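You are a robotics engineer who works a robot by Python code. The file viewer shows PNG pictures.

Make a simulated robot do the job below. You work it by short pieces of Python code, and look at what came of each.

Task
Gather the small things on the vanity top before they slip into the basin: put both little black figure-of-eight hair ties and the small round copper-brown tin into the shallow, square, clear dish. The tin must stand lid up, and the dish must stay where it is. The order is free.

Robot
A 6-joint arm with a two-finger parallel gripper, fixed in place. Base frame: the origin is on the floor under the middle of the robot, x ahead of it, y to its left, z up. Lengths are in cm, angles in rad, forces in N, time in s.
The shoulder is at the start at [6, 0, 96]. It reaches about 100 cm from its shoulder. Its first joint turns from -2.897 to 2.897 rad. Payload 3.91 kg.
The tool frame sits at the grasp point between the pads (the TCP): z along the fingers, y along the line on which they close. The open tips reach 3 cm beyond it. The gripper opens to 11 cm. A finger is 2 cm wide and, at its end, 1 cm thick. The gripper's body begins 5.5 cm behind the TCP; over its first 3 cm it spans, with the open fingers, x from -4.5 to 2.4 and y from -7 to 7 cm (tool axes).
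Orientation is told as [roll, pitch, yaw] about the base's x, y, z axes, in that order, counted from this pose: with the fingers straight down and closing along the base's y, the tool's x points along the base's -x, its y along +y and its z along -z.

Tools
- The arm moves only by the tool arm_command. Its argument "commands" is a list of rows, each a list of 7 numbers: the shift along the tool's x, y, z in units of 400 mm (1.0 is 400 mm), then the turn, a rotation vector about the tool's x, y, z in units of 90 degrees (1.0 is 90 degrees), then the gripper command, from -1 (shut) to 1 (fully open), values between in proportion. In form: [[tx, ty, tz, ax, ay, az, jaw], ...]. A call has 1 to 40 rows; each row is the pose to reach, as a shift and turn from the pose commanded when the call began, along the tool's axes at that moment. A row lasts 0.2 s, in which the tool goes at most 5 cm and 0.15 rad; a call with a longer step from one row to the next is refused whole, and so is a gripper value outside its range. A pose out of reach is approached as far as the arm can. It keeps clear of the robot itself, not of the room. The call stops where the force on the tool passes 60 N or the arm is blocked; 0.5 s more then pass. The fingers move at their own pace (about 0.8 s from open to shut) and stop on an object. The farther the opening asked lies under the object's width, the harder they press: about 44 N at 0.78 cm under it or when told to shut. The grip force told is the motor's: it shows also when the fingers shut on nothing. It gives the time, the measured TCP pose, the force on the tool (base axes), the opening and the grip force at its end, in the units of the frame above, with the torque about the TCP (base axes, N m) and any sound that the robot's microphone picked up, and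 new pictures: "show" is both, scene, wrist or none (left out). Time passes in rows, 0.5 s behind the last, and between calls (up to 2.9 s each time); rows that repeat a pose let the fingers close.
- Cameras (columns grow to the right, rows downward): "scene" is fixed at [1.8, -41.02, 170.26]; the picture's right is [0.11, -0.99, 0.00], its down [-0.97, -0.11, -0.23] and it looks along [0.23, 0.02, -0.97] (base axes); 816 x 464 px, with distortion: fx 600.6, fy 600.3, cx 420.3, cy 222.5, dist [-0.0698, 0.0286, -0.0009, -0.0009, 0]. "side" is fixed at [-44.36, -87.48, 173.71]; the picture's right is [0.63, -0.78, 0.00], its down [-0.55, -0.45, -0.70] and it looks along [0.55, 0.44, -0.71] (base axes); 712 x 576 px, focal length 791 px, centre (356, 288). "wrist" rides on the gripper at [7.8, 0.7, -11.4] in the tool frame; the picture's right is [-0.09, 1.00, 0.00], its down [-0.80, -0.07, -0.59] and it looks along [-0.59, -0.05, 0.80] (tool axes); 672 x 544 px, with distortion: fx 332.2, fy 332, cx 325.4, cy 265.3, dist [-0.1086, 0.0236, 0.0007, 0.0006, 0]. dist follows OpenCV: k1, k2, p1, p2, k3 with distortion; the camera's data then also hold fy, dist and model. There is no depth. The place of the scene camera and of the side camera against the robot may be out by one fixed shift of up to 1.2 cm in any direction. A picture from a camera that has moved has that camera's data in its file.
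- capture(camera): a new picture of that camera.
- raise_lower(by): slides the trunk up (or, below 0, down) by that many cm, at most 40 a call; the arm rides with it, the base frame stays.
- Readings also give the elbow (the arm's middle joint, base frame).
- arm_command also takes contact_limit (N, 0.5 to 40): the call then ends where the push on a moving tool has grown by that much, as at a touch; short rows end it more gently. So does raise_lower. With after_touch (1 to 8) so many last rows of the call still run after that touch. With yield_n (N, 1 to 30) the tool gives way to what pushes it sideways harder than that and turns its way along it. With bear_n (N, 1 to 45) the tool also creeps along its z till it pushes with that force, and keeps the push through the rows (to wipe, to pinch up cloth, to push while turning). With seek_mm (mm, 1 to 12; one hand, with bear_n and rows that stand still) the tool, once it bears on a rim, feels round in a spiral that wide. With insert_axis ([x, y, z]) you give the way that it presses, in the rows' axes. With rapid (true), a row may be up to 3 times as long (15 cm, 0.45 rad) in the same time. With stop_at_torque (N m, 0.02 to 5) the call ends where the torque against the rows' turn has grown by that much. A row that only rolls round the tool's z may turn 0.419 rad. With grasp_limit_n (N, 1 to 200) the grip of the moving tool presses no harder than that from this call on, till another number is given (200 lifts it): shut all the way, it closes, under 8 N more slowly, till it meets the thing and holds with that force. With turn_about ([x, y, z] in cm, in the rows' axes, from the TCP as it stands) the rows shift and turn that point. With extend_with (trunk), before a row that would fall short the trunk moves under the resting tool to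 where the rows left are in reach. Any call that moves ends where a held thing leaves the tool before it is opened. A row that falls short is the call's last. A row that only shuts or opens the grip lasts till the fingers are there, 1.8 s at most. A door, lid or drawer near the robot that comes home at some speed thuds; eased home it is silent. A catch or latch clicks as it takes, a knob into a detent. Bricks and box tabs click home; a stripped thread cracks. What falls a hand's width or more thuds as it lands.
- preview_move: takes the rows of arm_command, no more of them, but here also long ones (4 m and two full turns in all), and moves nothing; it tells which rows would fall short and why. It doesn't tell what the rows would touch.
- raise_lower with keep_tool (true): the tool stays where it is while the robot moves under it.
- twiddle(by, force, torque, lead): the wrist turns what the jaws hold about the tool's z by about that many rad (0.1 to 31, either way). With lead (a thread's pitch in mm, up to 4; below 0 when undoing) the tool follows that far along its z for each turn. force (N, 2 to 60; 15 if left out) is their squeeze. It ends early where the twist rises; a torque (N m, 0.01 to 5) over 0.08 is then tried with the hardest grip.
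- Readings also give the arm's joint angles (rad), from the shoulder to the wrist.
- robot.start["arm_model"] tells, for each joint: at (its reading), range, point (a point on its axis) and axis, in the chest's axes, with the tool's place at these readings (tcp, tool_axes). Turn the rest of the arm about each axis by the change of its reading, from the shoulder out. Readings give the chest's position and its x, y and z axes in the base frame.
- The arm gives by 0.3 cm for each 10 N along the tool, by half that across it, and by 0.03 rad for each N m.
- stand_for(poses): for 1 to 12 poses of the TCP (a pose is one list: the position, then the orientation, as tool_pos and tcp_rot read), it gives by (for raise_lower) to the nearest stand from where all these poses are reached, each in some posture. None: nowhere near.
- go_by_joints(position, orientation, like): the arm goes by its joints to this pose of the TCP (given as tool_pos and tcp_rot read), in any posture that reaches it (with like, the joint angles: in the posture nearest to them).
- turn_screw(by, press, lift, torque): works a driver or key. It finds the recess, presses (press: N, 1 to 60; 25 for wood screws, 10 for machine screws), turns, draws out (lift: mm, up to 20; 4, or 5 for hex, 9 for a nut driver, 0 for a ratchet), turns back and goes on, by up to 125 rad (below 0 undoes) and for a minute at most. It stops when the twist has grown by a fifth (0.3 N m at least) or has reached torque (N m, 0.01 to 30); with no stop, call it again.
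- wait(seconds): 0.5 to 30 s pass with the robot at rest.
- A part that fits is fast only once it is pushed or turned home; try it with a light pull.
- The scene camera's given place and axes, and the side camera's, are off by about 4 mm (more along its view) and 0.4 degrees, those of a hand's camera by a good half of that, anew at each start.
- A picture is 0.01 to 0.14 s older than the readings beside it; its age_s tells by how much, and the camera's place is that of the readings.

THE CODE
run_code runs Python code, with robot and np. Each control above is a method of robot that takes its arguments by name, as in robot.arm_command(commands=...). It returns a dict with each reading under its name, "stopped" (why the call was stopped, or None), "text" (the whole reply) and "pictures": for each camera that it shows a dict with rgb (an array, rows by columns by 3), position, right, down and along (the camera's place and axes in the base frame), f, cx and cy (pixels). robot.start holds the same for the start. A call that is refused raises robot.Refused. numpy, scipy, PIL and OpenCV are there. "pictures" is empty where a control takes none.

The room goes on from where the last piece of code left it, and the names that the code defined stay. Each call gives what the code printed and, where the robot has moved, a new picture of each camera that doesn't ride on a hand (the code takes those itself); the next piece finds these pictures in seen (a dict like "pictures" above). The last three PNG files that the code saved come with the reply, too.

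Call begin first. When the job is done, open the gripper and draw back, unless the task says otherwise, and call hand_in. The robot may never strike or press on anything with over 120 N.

Request:
begin()

```text
The code runs in /workdir/runs/start0.
time: 0.0
tool_pos: [34.77, -37.17, 107.17]
tcp_rot: [0.001, 0.0, 0.0]
contact_force: [0.2, 0.0, 0.9]
wrist_torque: [-0.01, -0.03, -0.01]
opening: 11.01
grip_force: 0.1
joint angles: [0.773, 0.382, 0.0, 1.328, 0.0, 1.431, -0.773]
elbow: [13.98, -7.85, 137.75]
trunk travel left (down, up): [-37.5, 16.5]
chest position: [0.05, -0.18, 95.96]
chest axes: [[1.0, 0.0004, -0.0004], [-0.0004, 1.0, 0.0011], [0.0004, -0.0011, 1.0]]
at 0 s; pictures: scene, side
```

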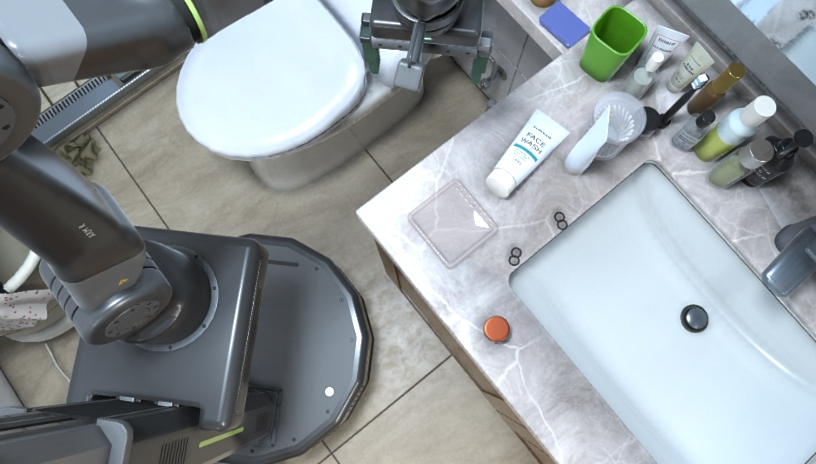

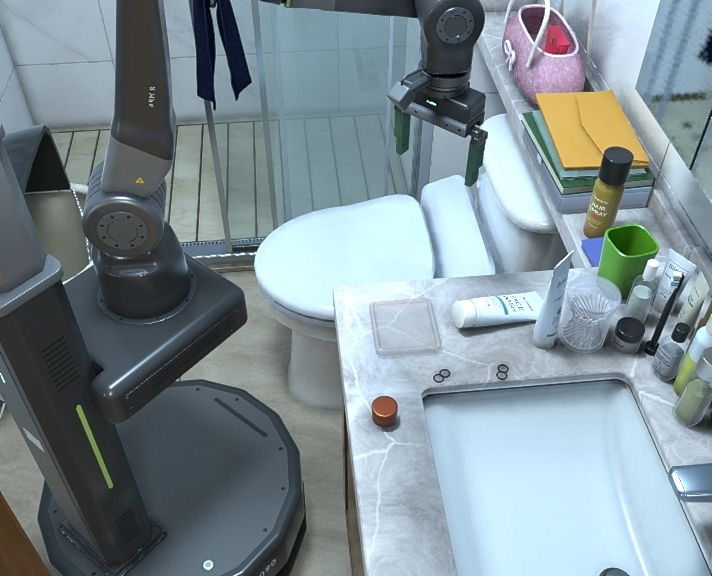

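```python
import numpy as np, cv2
from PIL import Image
print(robot.start.keys())
for k,v in robot.start.items():
    if k not in('pictures','text'): print(k,v)
for k,p in robot.start['pictures'].items():
    print(k,{a:b for a,b in p.items() if a!='rgb'})
w=robot.capture(camera='wrist')
print(w['text'])
print({a:b for a,b in w['pictures']['wrist'].items() if a!='rgb'})
Image.fromarray(w['pictures']['wrist']['rgb']).save('w.png')
sc=robot.start['pictures']['scene']['rgb']; sd=robot.start['pictures']['side']['rgb']
Image.fromarray(sc[150:370,380:620]).resize((960,880),Image.BICUBIC).save('a.png')
Image.fromarray(sd[260:450,320:560]).resize((1200,950),Image.BICUBIC).save('b.png')
```

```text
dict_keys(['stopped', 'text', 'time', 'tool_pos', 'tcp_rot', 'contact_force', 'wrist_torque', 'opening', 'grip_force', 'joint angles', 'elbow', 'trunk travel left (down, up)', 'chest position', 'chest axes', 'pictures', 'arm_model'])
stopped None
time 0.0
tool_pos [34.77, -37.17, 107.17]
tcp_rot [0.001, 0.0, 0.0]
contact_force [0.2, 0.0, 0.9]
wrist_torque [-0.01, -0.03, -0.01]
opening 11.01
grip_force 0.1
joint angles [0.773, 0.382, 0.0, 1.328, 0.0, 1.431, -0.773]
elbow [13.98, -7.85, 137.75]
trunk travel left (down, up) [-37.5, 16.5]
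chest position [0.05, -0.18, 95.96]
chest axes [[1.0, 0.0004, -0.0004], [-0.0004, 1.0, 0.0011], [0.0004, -0.0011, 1.0]]
arm_model {'at': [0.77231, 0.38275, 0.0, 1.3275, 0.0, 1.43134, -0.77266], 'range': [[-2.86234, 2.86234], [-1.46608, 2.05949], [0.0, 0.0], [0.03491, 2.6529], [-2.86234, 2.86234], [-2.00713, 2.00713], [-3.00197, 3.00197]], 'point': [[5.97, 0.08, -17.99], [5.96, 0.1, 0.01], [9.41, -3.25, 11.99], [14.12, -7.82, 41.78], [21.8, -15.31, 35.24], [34.62, -36.89, 31.87], [34.62, -36.9, 24.87]], 'axis': [[0.0004, -0.0011, -1.0], [0.6978, 0.7163, -0.0005], [0.0, 0.0, 0.0], [0.6978, 0.7163, -0.0005], [0.7094, -0.6912, -0.1379], [0.6978, 0.7163, -0.0005], [0.0004, -0.0011, -1.0]], 'slides': [False, False, False, False, False, False, False], 'tcp': [34.63, -36.91, 11.37], 'tool_axes': [[-1.0, -0.0003, -0.0004], [-0.0003, 1.0, -0.0011], [0.0004, -0.0011, -1.0]]}
scene {'position': array([  1.8 , -41.02, 170.26]), 'right': array([ 0.1084, -0.9941,  0.    ]), 'down': array([-0.9681, -0.1055, -0.2271]), 'along': array([ 0.2258,  0.0246, -0.9739]), 'f': 600.6, 'cx': 420.3, 'cy': 222.5, 'fy': 600.3, 'dist': array([-0.0698,  0.0286, -0.0009, -0.0009,  0.    ]), 'model': 'radial', 'age_s': 0.033}
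wrist {'position': array([ 27.15, -36.49, 118.68]), 'right': array([ 8.770e-02,  9.962e-01, -4.000e-04]), 'down': array([ 0.8008, -0.0703,  0.5948]), 'along': array([ 0.5925, -0.0524, -0.8039]), 'f': 332.2, 'cx': 325.4, 'cy': 265.3, 'fy': 332.0, 'dist': array([-0.1086,  0.0236,  0.0007,  0.0006,  0.    ]), 'model': 'radial', 'age_s': 0.031}
side {'position': array([-44.36, -87.48, 173.71]), 'right': array([ 0.6286, -0.7777,  0.    ]), 'down': array([-0.5517, -0.4459, -0.7049]), 'along': array([ 0.5482,  0.4431, -0.7093]), 'f': 791.3, 'cx': 356.0, 'cy': 288.0, 'age_s': 0.041}
taken
{'position': array([ 27.15, -36.49, 118.68]), 'right': array([ 8.770e-02,  9.962e-01, -4.000e-04]), 'down': array([ 0.8008, -0.0703,  0.5948]), 'along': array([ 0.5925, -0.0524, -0.8039]), 'f': 332.2, 'cx': 325.4, 'cy': 265.3, 'fy': 332.0, 'dist': array([-0.1086,  0.0236,  0.0007,  0.0006,  0.    ]), 'model': 'radial', 'age_s': 0.031}
at 0 s; pictures: w.png, a.png, b.png
```

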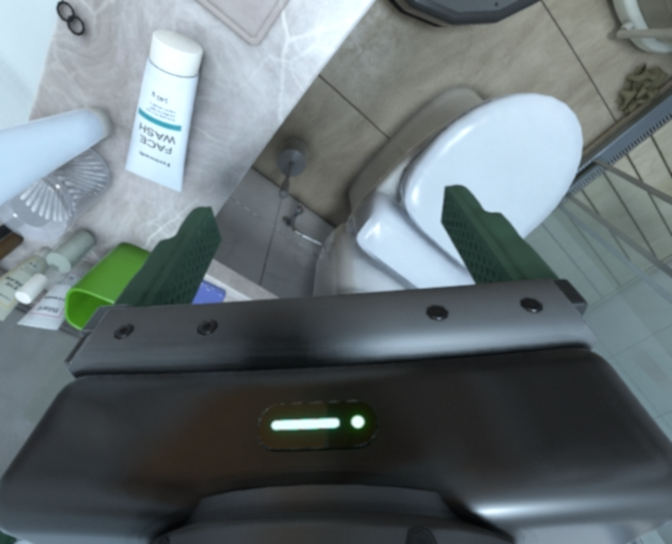

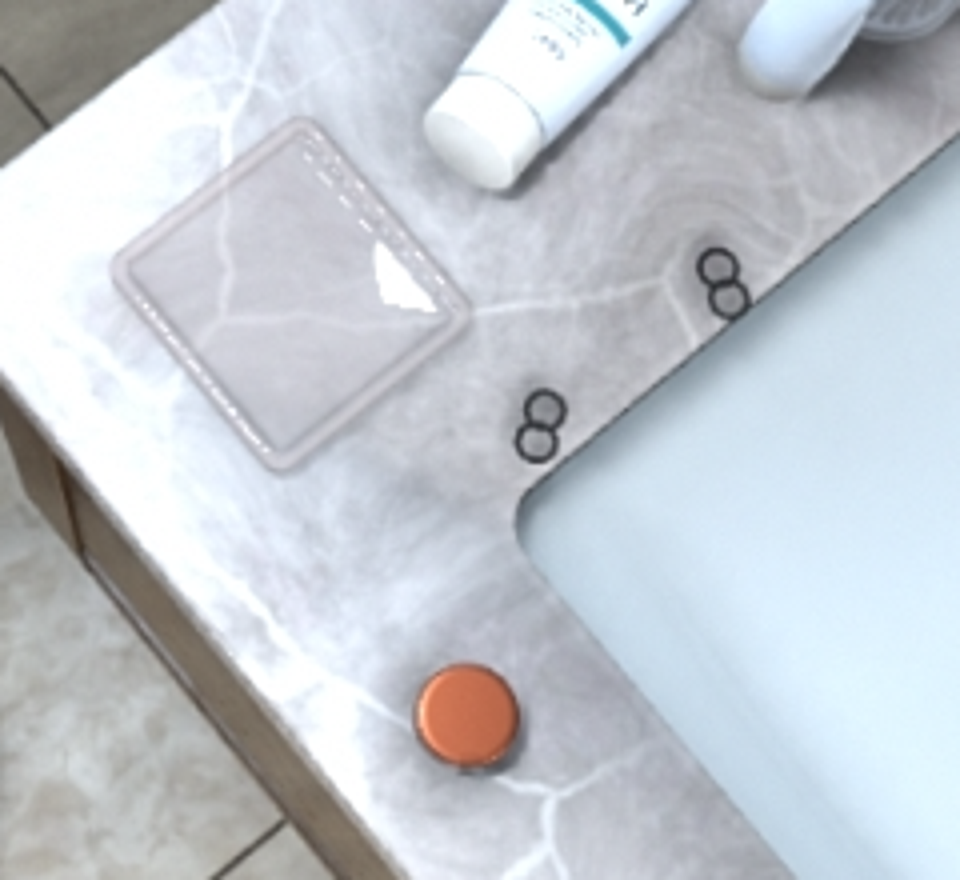

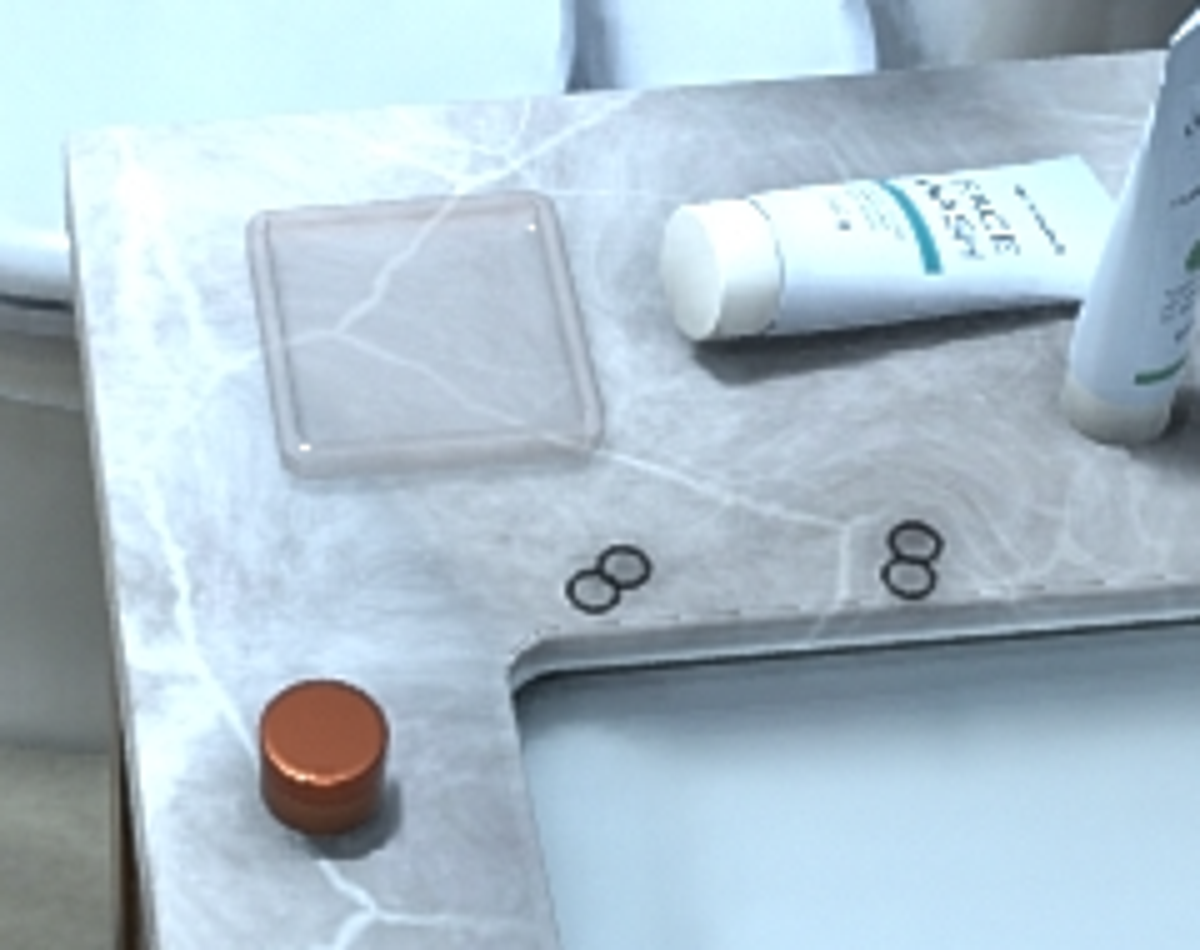

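```python
from scipy.spatial.transform import Rotation as Rot
def ray(p,u,v):
    K=np.array([[p['f'],0,p['cx']],[0,p.get('fy',p['f']),p['cy']],[0,0,1]])
    d=np.array(p.get('dist',np.zeros(5)),float)
    x,y=cv2.undistortPointsIter(np.array([[[u,v]]],float),K,d,None,None,(3,50,1e-9))[0,0]
    r=np.array(p['along'])+x*np.array(p['right'])+y*np.array(p['down'])
    return np.array(p['position'],float),r/np.linalg.norm(r)
def onz(p,u,v,z):
    o,r=ray(p,u,v); return o+r*(z-o[2])/r[2]
def proj(p,X):
    X=np.atleast_2d(X)-p['position']
    c=np.stack([X@p['right'],X@p['down'],X@p['along']],1)
    K=np.array([[p['f'],0,p['cx']],[0,p.get('fy',p['f']),p['cy']],[0,0,1]])
    return cv2.projectPoints(c,np.zeros(3),np.zeros(3),K,np.array(p.get('dist',np.zeros(5)),float))[0][:,0]
def tri(obs):
    A=np.zeros((3,3));b=np.zeros(3);rs=[]
    for p,u,v in obs:
        o,r=ray(p,u,v);M=np.eye(3)-np.outer(r,r);A+=M;b+=M@o;rs.append((o,M))
    X=np.linalg.solve(A,b)
    return X,[float(np.linalg.norm(M@(X-o))) for o,M in rs]
SC=robot.start['pictures']['scene'];SD=robot.start['pictures']['side'];W0=w['pictures']['wrist']
a=lambda x,y:(SC,380+(x+.5)/4-.5,150+(y+.5)/4-.5)
b=lambda x,y:(SD,320+(x+.5)/5-.5,260+(y+.5)/5-.5)
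np.set_printoptions(precision=2,suppress=True)
for n,pa,pb in [('t1a',(545,410),(624,567)),('t1b',(537,442),(593,591)),('t2a',(718,269),(915,542)),('t2b',(729,300),(909,577)),('tin',(467,714),(324,731)),('d1',(107,270),(250,214)),('d2',(300,113),(549,190)),('d3',(474,315),(606,445)),('d4',(279,474),(286,474)),('vein',(225,322),(340,333)),('corner',(-88,243),(68,133))]:
    print(n,*tri([a(*pa),b(*pb)]))
print(tri([a(718,269),b(915,542),(W0,77,25)]),tri([a(718,269),(W0,77,25)]))
```

```text
t1a [ 18.51 -52.92  85.57] [0.09738093433700926, 0.0973809343369913]
t1b [ 17.31 -52.71  85.5 ] [0.1202470801449588, 0.12024708014495489]
t2a [ 24.41 -58.85  85.62] [0.05452474465932671, 0.05452474465933203]
t2b [ 23.32 -59.34  85.47] [0.05970958805324332, 0.059709588053246825]
tin [  7.3  -50.74  87.78] [0.11223608662656188, 0.11223608662656184]
d1 [ 21.66 -36.82  86.9 ] [0.041683327560195896, 0.041683327560190185]
d2 [ 28.36 -43.16  86.68] [0.006816467497437006, 0.0068164674974314455]
d3 [ 21.64 -50.08  85.93] [0.07744587293207665, 0.07744587293205951]
d4 [ 15.05 -43.57  85.88] [0.19899661143948466, 0.19899661143949987]
vein [ 20.52 -41.2   85.56] [0.055296913560416355, 0.05529691356041606]
corner [ 22.11 -29.43  85.43] [0.237686506848817, 0.2376865068488104]
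(array([ 24.23, -58.61,  85.37]), [0.4142502543433665, 0.30610493819876466, 0.7150988567179246]) (array([ 24.13, -58.62,  85.1 ]), [0.560917330728186, 0.5609173307281793])
at 0 s; pictures: none, as the robot has not moved
```

```python
def crop(p,x0,y0,x1,y1,s,name,grid=10):
    im=np.array(Image.fromarray(p['rgb'][y0:y1,x0:x1]).resize(((x1-x0)*s,(y1-y0)*s),Image.BICUBIC))
    if grid:
        for x in range((x0//grid+1)*grid,x1,grid):
            X=int((x-x0+.5)*s);cv2.line(im,(X,0),(X,8),(255,0,0),1)
            if x%(2*grid)==0: cv2.putText(im,str(x),(X-14,22),0,.45,(255,0,0),1)
        for y in range((y0//grid+1)*grid,y1,grid):
            Y=int((y-y0+.5)*s);cv2.line(im,(0,Y),(8,Y),(255,0,0),1)
            if y%(2*grid)==0: cv2.putText(im,str(y),(10,Y+4),0,.45,(255,0,0),1)
    Image.fromarray(im).save(name)
crop(SC,520,70,680,240,6,'a.png')
crop(SD,480,230,640,400,6,'b.png')
crop(SD,360,0,520,200,5,'c.png')
```

```text
at 0 s; pictures: a.png, b.png, c.png
```

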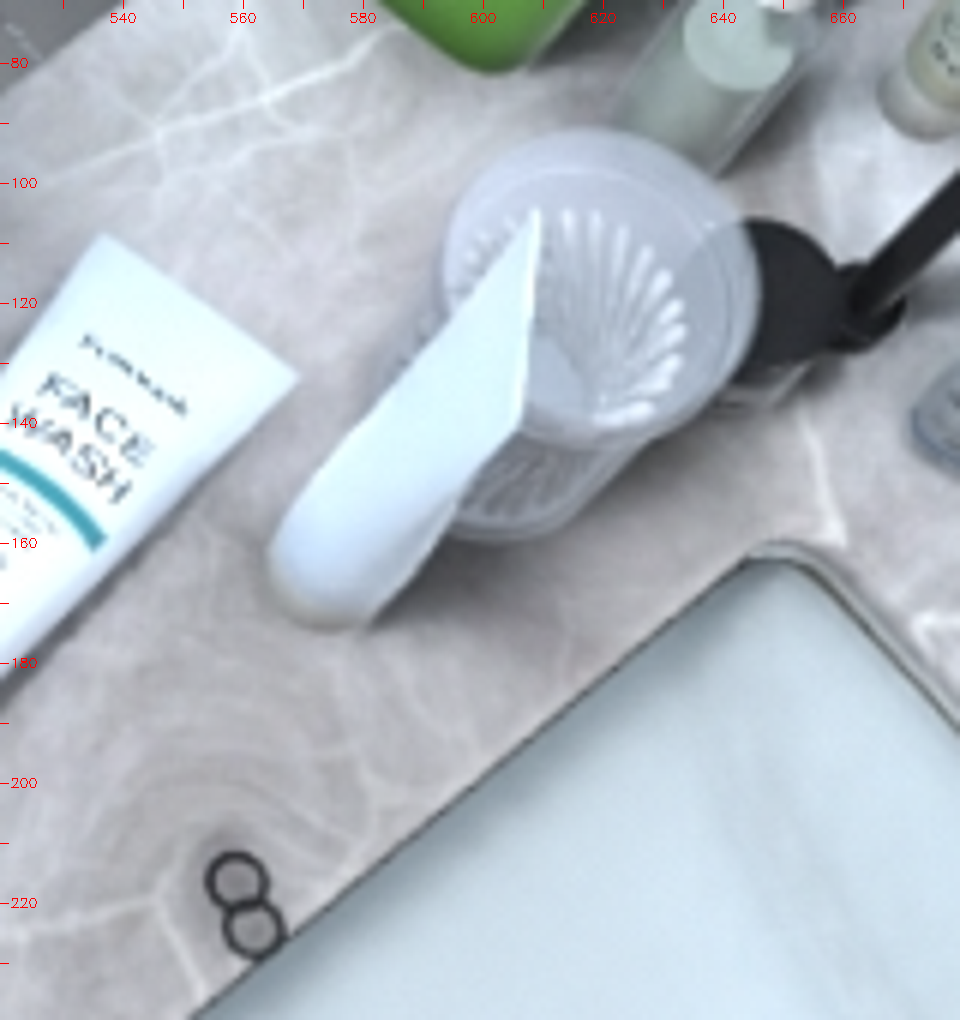

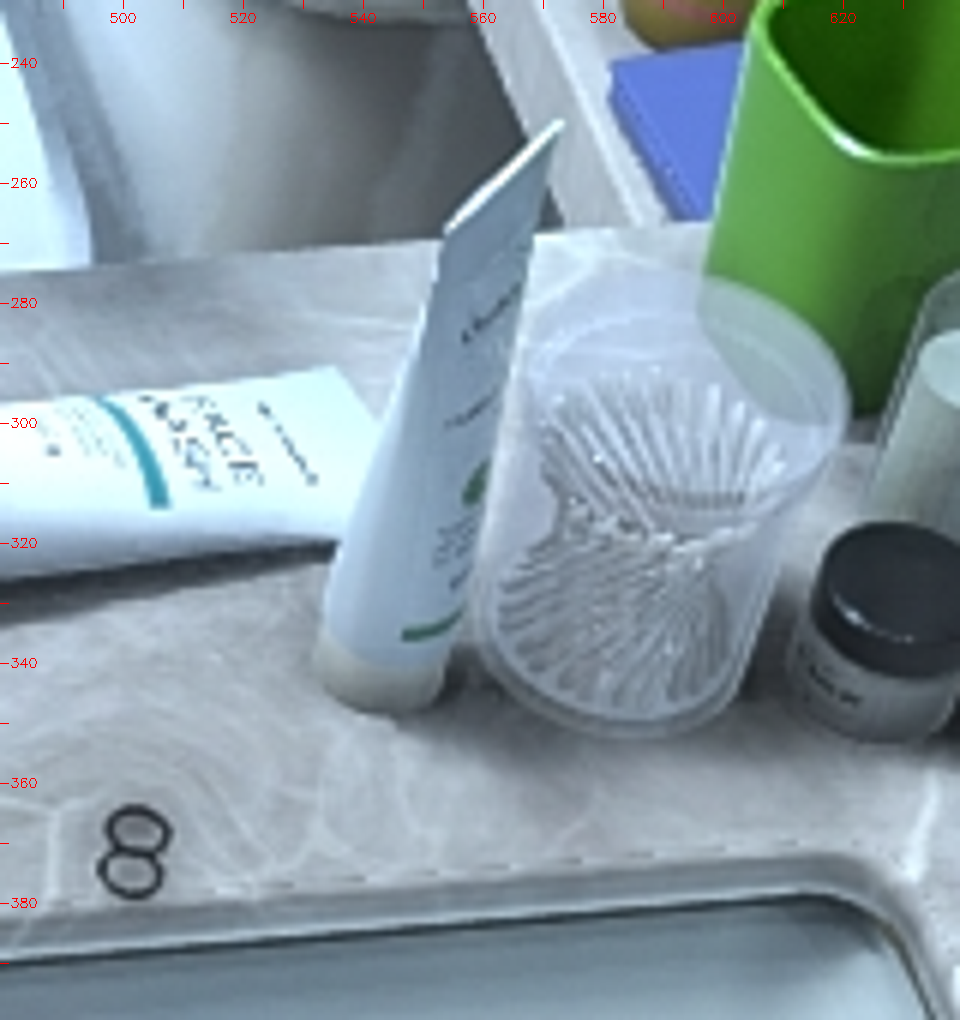

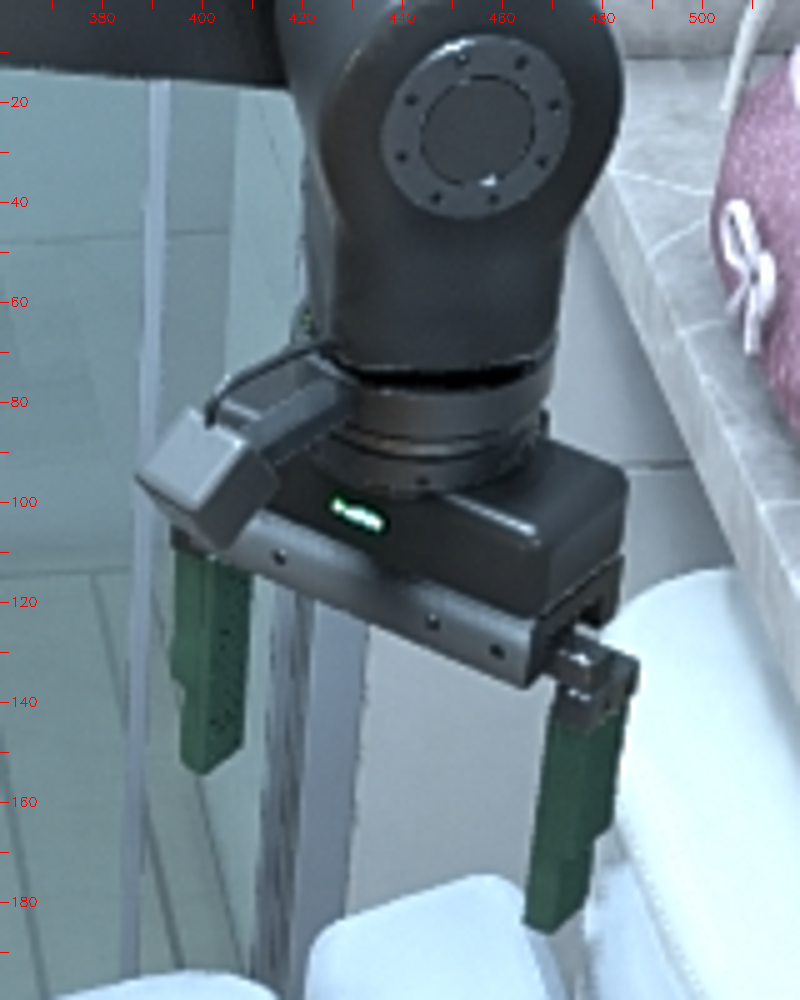

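```python
print('tube top far',*tri([(SC,609,104),(SD,573,250)]))
print('tube top near',*tri([(SC,606,140),(SD,554,267)]))
print('tube base',onz(SD,543,341,85.5), onz(SC,574,165,85.5))
print('fw',*tri([(SC,537,108),(SD,535,291)]), onz(SC,569,132,86))
print('edge',onz(SC,551,240,85.5),onz(SC,640,164,85.5), onz(SD,480,377.5,85.5),onz(SD,600,370,85.5))
R0=np.diag([-1.,1,-1])
def Rm(rpy): return Rot.from_euler('xyz',rpy).as_matrix()@R0
S={'r':robot.start,'jaw':1.0}
def jaw_of(cm): return float(np.clip(cm/5.5-1,-1,1))
def state(r):
    return f"t={r['time']} pos={r['tool_pos']} rot={r['tcp_rot']} F={r['contact_force']} T={r['wrist_torque']} open={r['opening']} grip={r['grip_force']} stopped={r['stopped']}"
S['cmd']=(np.array(robot.start['tool_pos']),Rm(robot.start['tcp_rot']))
def rows_to(pos,rpy,jaw,step=3.0,astep=0.12,hold=1,frm=None):
    p0,Ra=frm if frm is not None else S['cmd']
    Rb=Ra if rpy is None else (Rm(rpy) if np.ndim(rpy)==1 else rpy)
    d=Ra.T@(np.array(pos,float)-p0); rv=Rot.from_matrix(Ra.T@Rb).as_rotvec()
    n=int(max(1,np.ceil(np.linalg.norm(d)/step),np.ceil(np.linalg.norm(rv)/astep)))
    rows=[list(d*i/n/40)+list(rv*i/n/(np.pi/2))+[jaw] for i in range(1,n+1)]
    rows+= [rows[-1]]*hold
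    return [[float(x) for x in r] for r in rows],Rb
def move(pos=None,rpy=None,op=None,step=3.0,astep=0.12,hold=1,show=None,verbose=True,**kw):
    if op is not None: S['jaw']=jaw_of(op)
    if pos is None: pos=S['cmd'][0]
    rows,Rb=rows_to(pos,rpy,S['jaw'],step,astep,hold)
    if show: kw['show']=show
    r=robot.arm_command(commands=rows,**kw)
    S['r']=r
    if r['stopped']: S['cmd']=(np.array(r['tool_pos']),Rm(r['tcp_rot']))
    else: S['cmd']=(np.array(pos,float),Rb)
    if verbose: print(state(r))
    return r
def wcap(name=None):
    p=robot.capture(camera='wrist')['pictures']['wrist']
    if name: Image.fromarray(p['rgb']).save(name)
    return p
for tgt,rp in [([18,-50,108],[0,0,0]),([7.3,-50.7,89],[0,0,0]),([18,-52.8,88.4],[0,0,-0.17]),([23.9,-59.1,88.4],[0,0,0.42])]:
    rows,_=rows_to(tgt,rp,1,hold=0)
    print(robot.preview_move(commands=rows)['text'])
```

```text
tube top far [ 35.06 -60.82 101.97] [0.059376552674344905, 0.05937655267435498]
tube top near [ 30.19 -60.55 102.24] [0.02104601287021353, 0.021046012870212787]
tube base [ 32.57 -60.73  85.5 ] [ 32.68 -60.7   85.5 ]
fw [ 41.18 -54.58  85.34] [0.10800845398340324, 0.10800845398341177] [ 37.63 -59.59  86.  ]
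edge [ 20.91 -57.94  85.5 ] [ 33.96 -70.64  85.5 ] [ 20.96 -57.21  85.5 ] [ 32.86 -69.77  85.5 ]
every row is in reach
every row is in reach
every row is in reach
every row is in reach
at 0 s; pictures: scene, side
```

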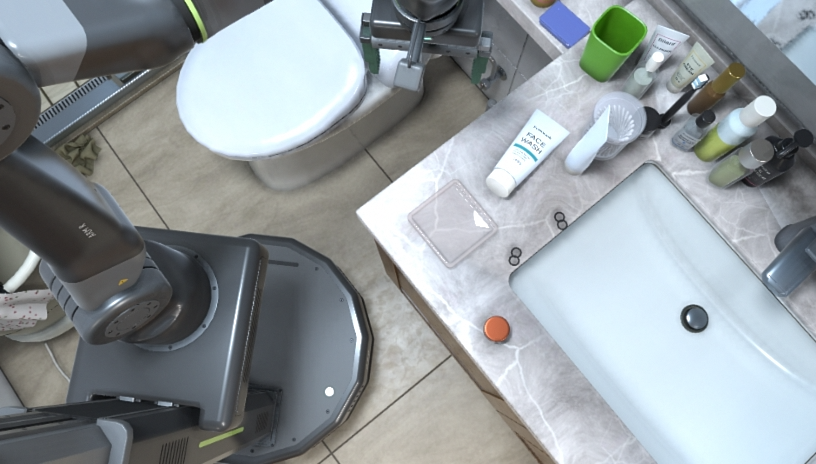

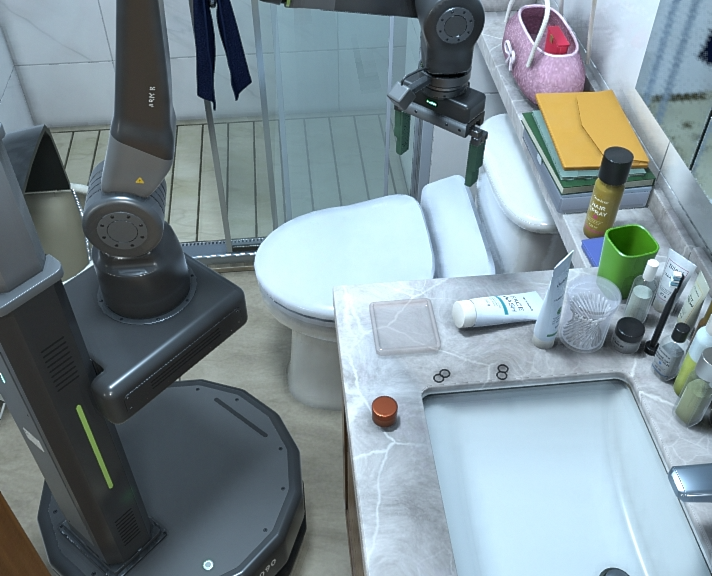

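```python
move([17,-49,107.2],[0,0,0],op=11)
move([17,-49,98],[0,0,0])
W1=wcap('w.png')
```

```text
t=3.0 pos=[16.95, -48.79, 107.35] rot=[0.001, 0.0, 0.002] F=[-0.3, 0.6, 0.2] T=[0.02, 0.03, -0.02] open=11.01 grip=0.0 stopped=None
t=4.2 pos=[16.9, -48.76, 97.97] rot=[0.001, 0.0, 0.0] F=[0.1, -0.2, 0.6] T=[0.02, -0.01, 0.0] open=11.01 grip=0.0 stopped=None
at 4 s; pictures: scene, side, w.png
```

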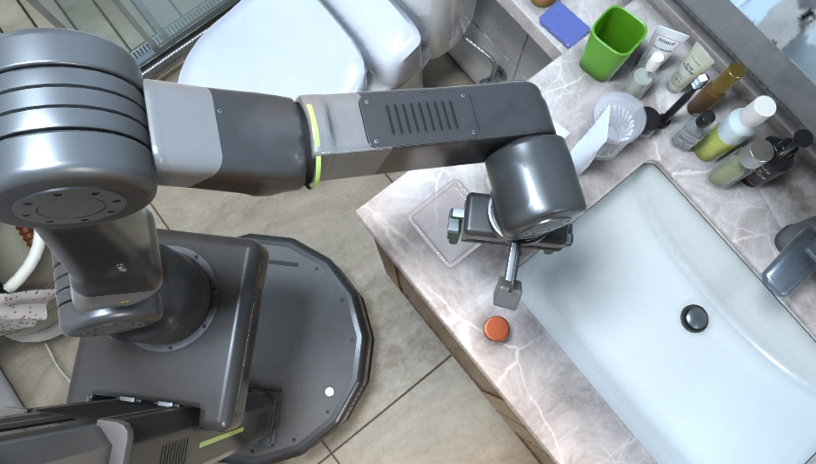

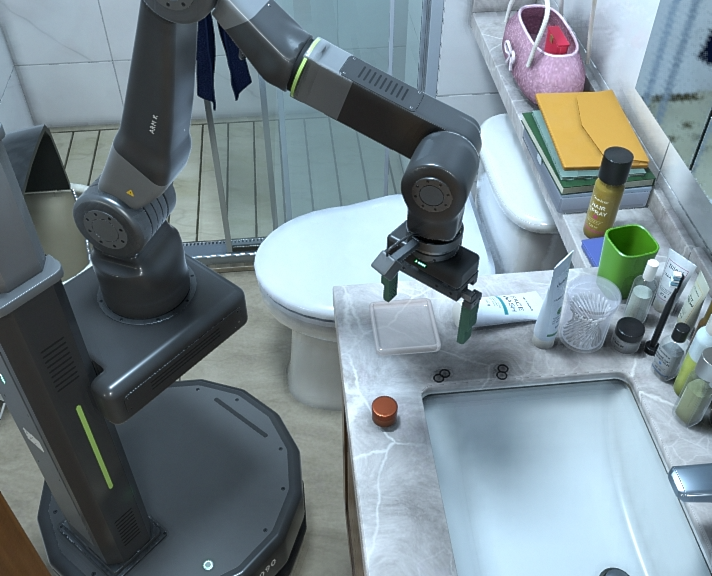

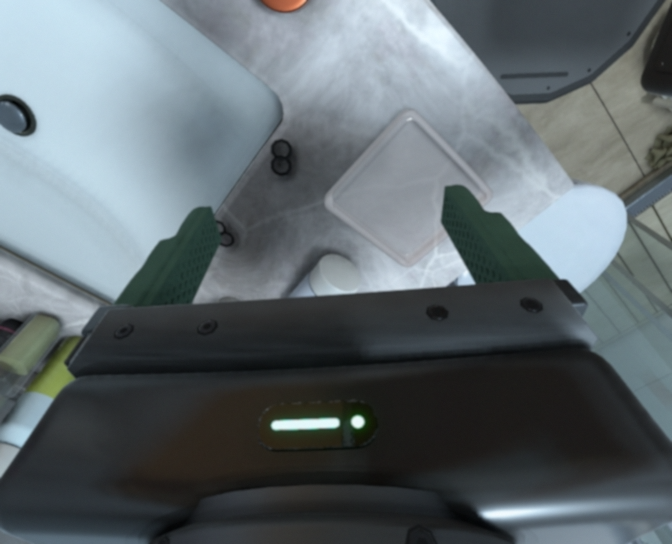

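```python
move([13.3,-48.3,95],[0,0,0],op=0,hold=4)
W2=wcap('w2.png')
move([13.3,-48.3,90.0])
W3=wcap('w3.png')
r=move([13.3,-48.3,87.6],step=0.15,hold=0,contact_limit=2.5)
print(r['text'])
W4=wcap('w4.png')
```

```text
t=5.5 pos=[13.12, -48.1, 94.83] rot=[-0.002, -0.002, 0.002] F=[-0.4, 0.6, 0.0] T=[-0.02, -0.01, -0.04] open=0.01 grip=34.1 stopped=None
t=6.3 pos=[13.01, -48.09, 90.05] rot=[0.0, -0.002, 0.002] F=[0.6, -1.5, -0.7] T=[0.02, 0.01, -0.04] open=0.01 grip=34.1 stopped=None
t=10.8 pos=[13.19, -48.22, 87.96] rot=[-0.002, -0.002, 0.002] F=[1.4, 0.0, 1.3] T=[0.01, 0.0, -0.01] open=0.01 grip=34.3 stopped=stopped in row 17: the force on the tool changed by as much as was asked; the commanded pose now lies on the row's line, as far along as the tool got
time: 10.8
tool_pos: [13.19, -48.22, 87.96]
tcp_rot: [-0.002, -0.002, 0.002]
contact_force: [1.4, 0.0, 1.3]
wrist_torque: [0.01, 0.0, -0.01]
opening: 0.01
grip_force: 34.3
joint angles: [1.29, 0.641, 0.0, 1.55, 0.003, 0.948, -1.293]
elbow: [12.3, -20.75, 133.69]
joints allow a turn about the tool's z of: [4.189, -1.571]
trunk travel left (down, up): [-37.5, 16.5]
chest position: [0.03, -0.18, 96.02]
chest axes: [[1.0, 0.0001, 0.0001], [-0.0001, 1.0, 0.0016], [-0.0001, -0.0016, 1.0]]
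stopped in row 17: the force on the tool changed by as much as was asked; the commanded pose now lies on the row's line, as far along as the tool got
at 11 s; pictures: scene, side, w2.png, w3.png, w4.png
```

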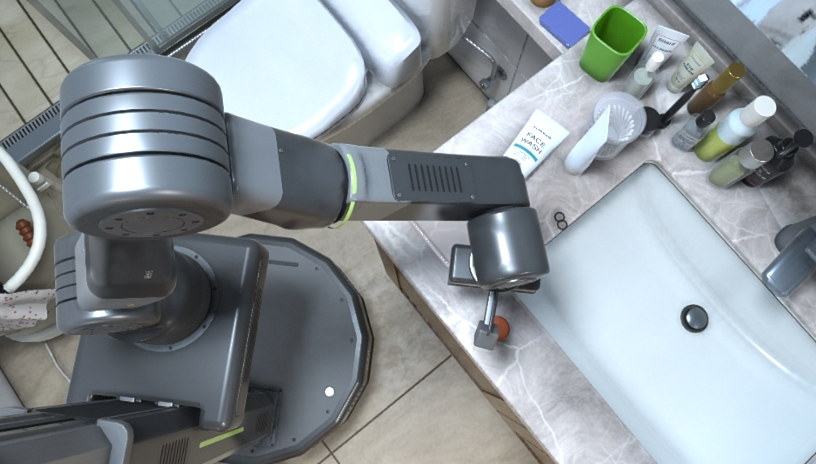

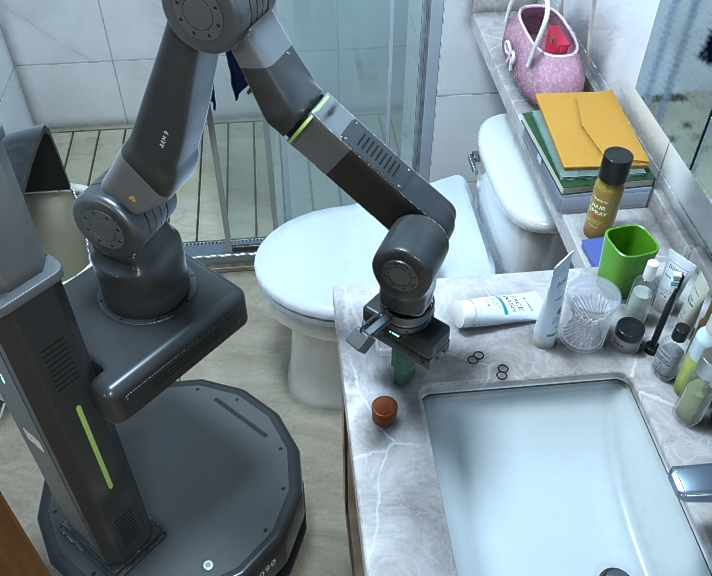

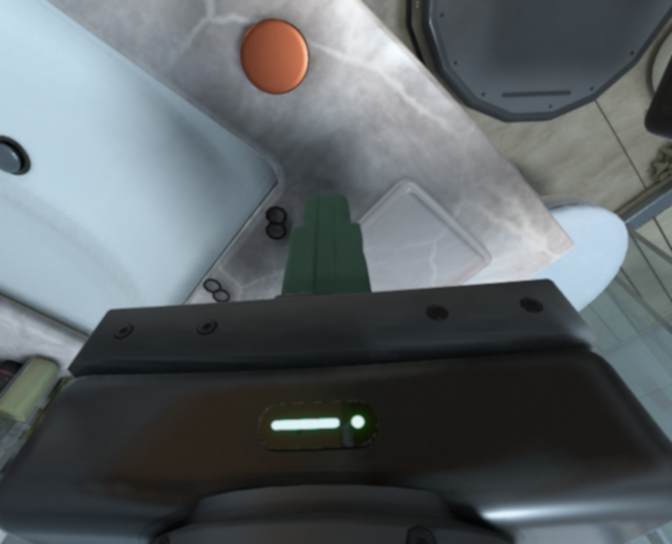

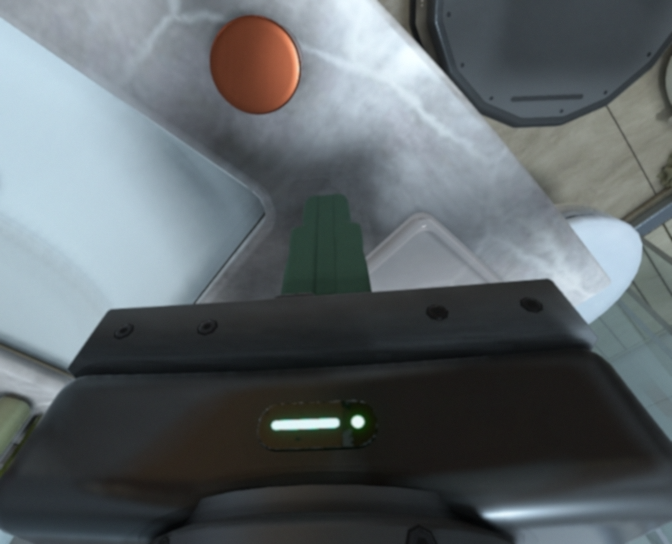

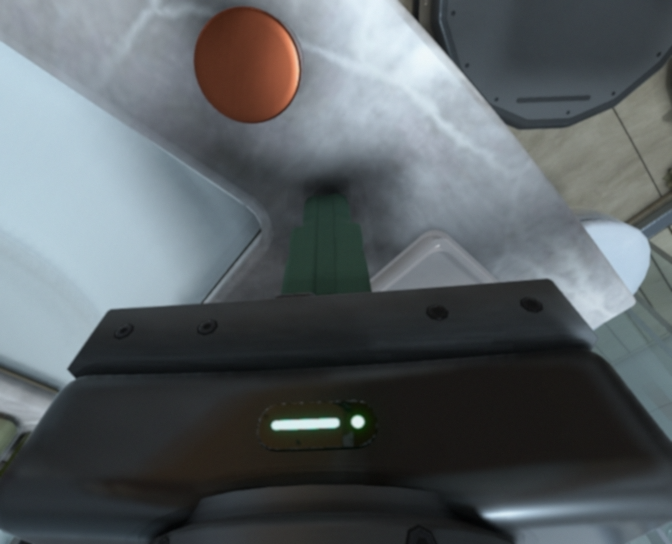

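```python
sd1=seen['side'];sc1=seen['scene']
print('W1 tie1',onz(W1,281,158,85.1),'W2 tie1',onz(W2,276,222,85.1),'W2 tie2',onz(W2,216,290,85.1))
print('side now',onz(sd1,476,357,85.5))
crop(sd1,340,290,540,440,5,'a.png')
move([13.3,-48.3,92],step=1)
move([17,-49,99],op=11,hold=3)
W5=wcap('w.png')
sd2=robot.capture(camera='side')['pictures']['side']
crop(sd2,340,290,540,440,5,'b.png')
```

```text
W1 tie1 [ 16.85 -52.14  85.1 ] W2 tie1 [ 16.65 -52.14  85.1 ] W2 tie2 [ 22.69 -58.43  85.1 ]
side now [ 23.78 -54.72  85.5 ]
t=12.3 pos=[13.37, -48.22, 91.9] rot=[-0.002, -0.002, 0.002] F=[-0.3, -0.1, 0.8] T=[-0.03, 0.0, -0.02] open=0.01 grip=34.4 stopped=None
t=13.5 pos=[17.07, -48.83, 98.72] rot=[-0.002, 0.002, 0.002] F=[0.2, -0.4, 0.2] T=[0.01, -0.01, -0.03] open=10.99 grip=0.0 stopped=None
at 14 s; pictures: scene, side, a.png, w.png, b.png
```

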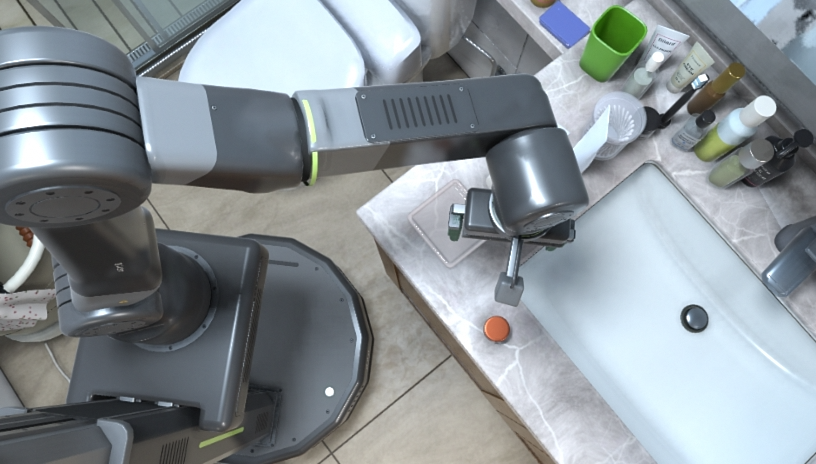

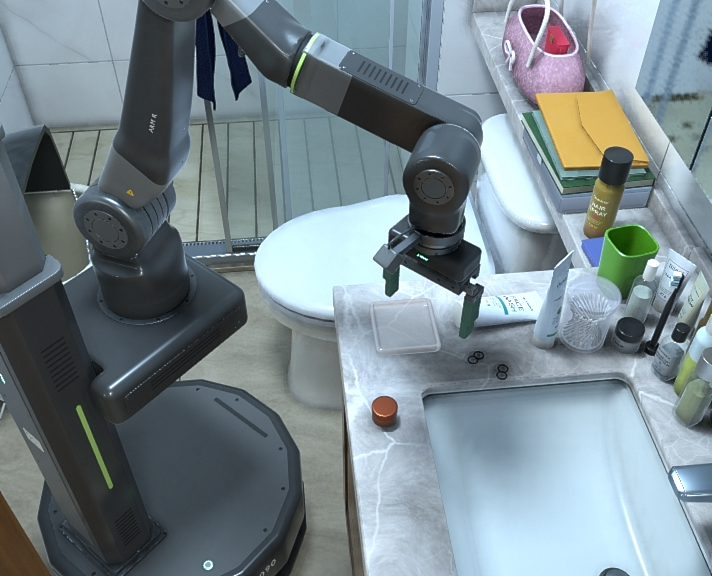

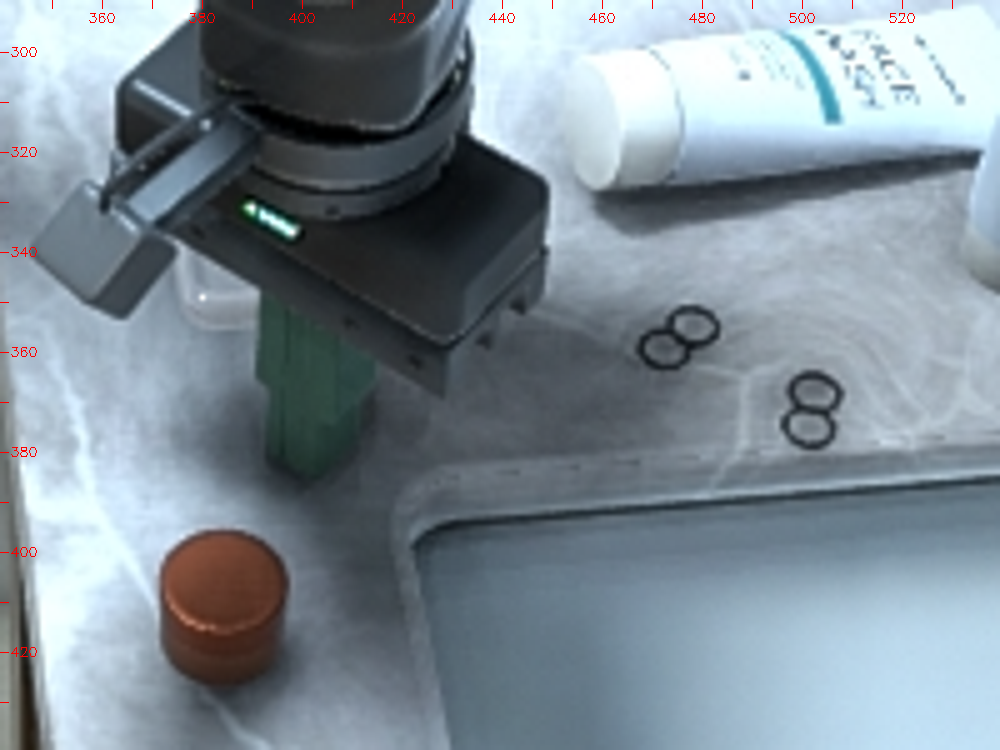

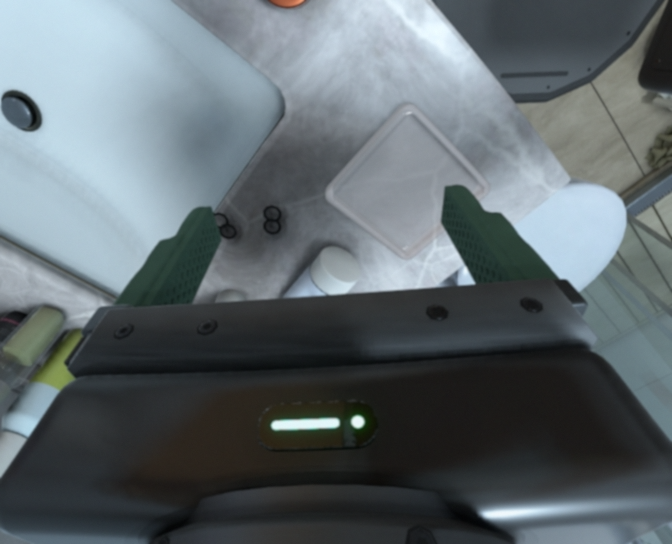

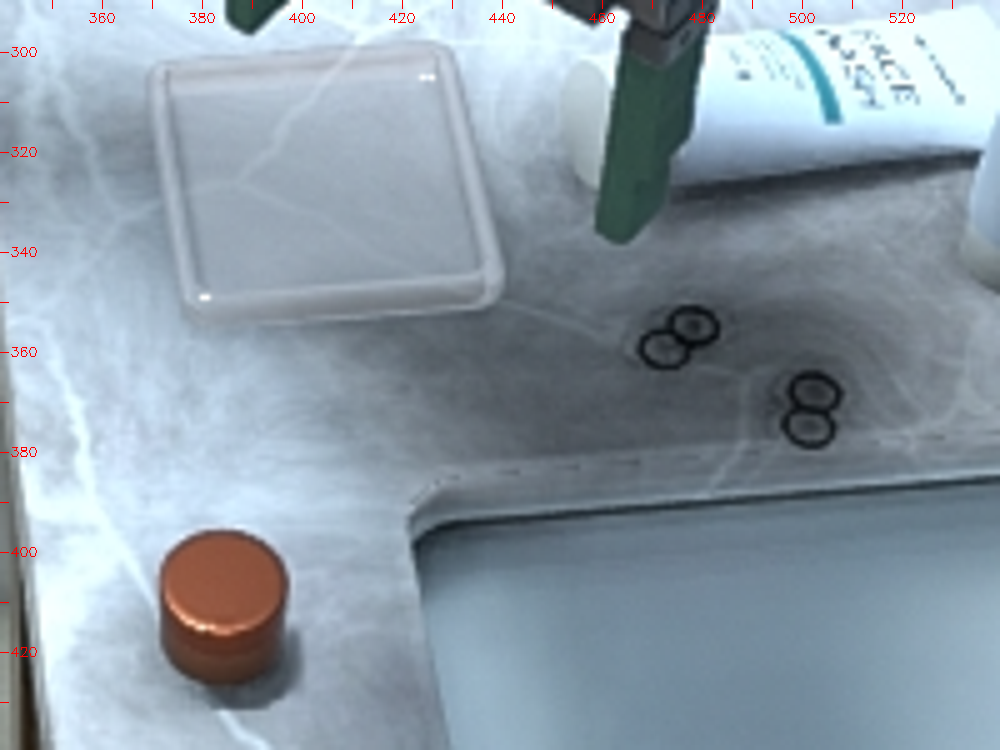

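```python
ZC=84.95
def toolpts(r,pts):
    return np.array(r['tool_pos'])+np.atleast_2d(pts)@Rm(r['tcp_rot']).T
print(proj(W5,toolpts(S['r'],[[1,-5.5,3],[1,-6.5,3],[-1,-5.5,3],[1,5.5,3],[1,6.5,3],[-1,5.5,3],[1,-1,3],[1,0,3],[1,1,3]])))
crop(W5,160,170,300,280,7,'a.png');crop(W5,420,160,520,260,7,'b.png');crop(W4,270,170,390,270,7,'c.png')
print('tin',tri([(W2,274.5,56),(W3,255,64),(W4,247.5,65)]))
print('t1',onz(W5,272,219.5,ZC+.1))
```

```text
[[213.64 205.38]
 [194.35 207.29]
 [224.1  239.78]
 [440.95 186.97]
 [461.7  185.66]
 [436.76 223.69]
 [304.51 197.14]
 [325.36 195.42]
 [346.34 193.74]]
tin (array([  6.09, -50.19,  86.91]), [0.07082926838718967, 0.13113534730944915, 0.06051327765266951])
t1 [ 22.72 -54.06  85.05]
at 14 s; pictures: a.png, b.png, c.png
```

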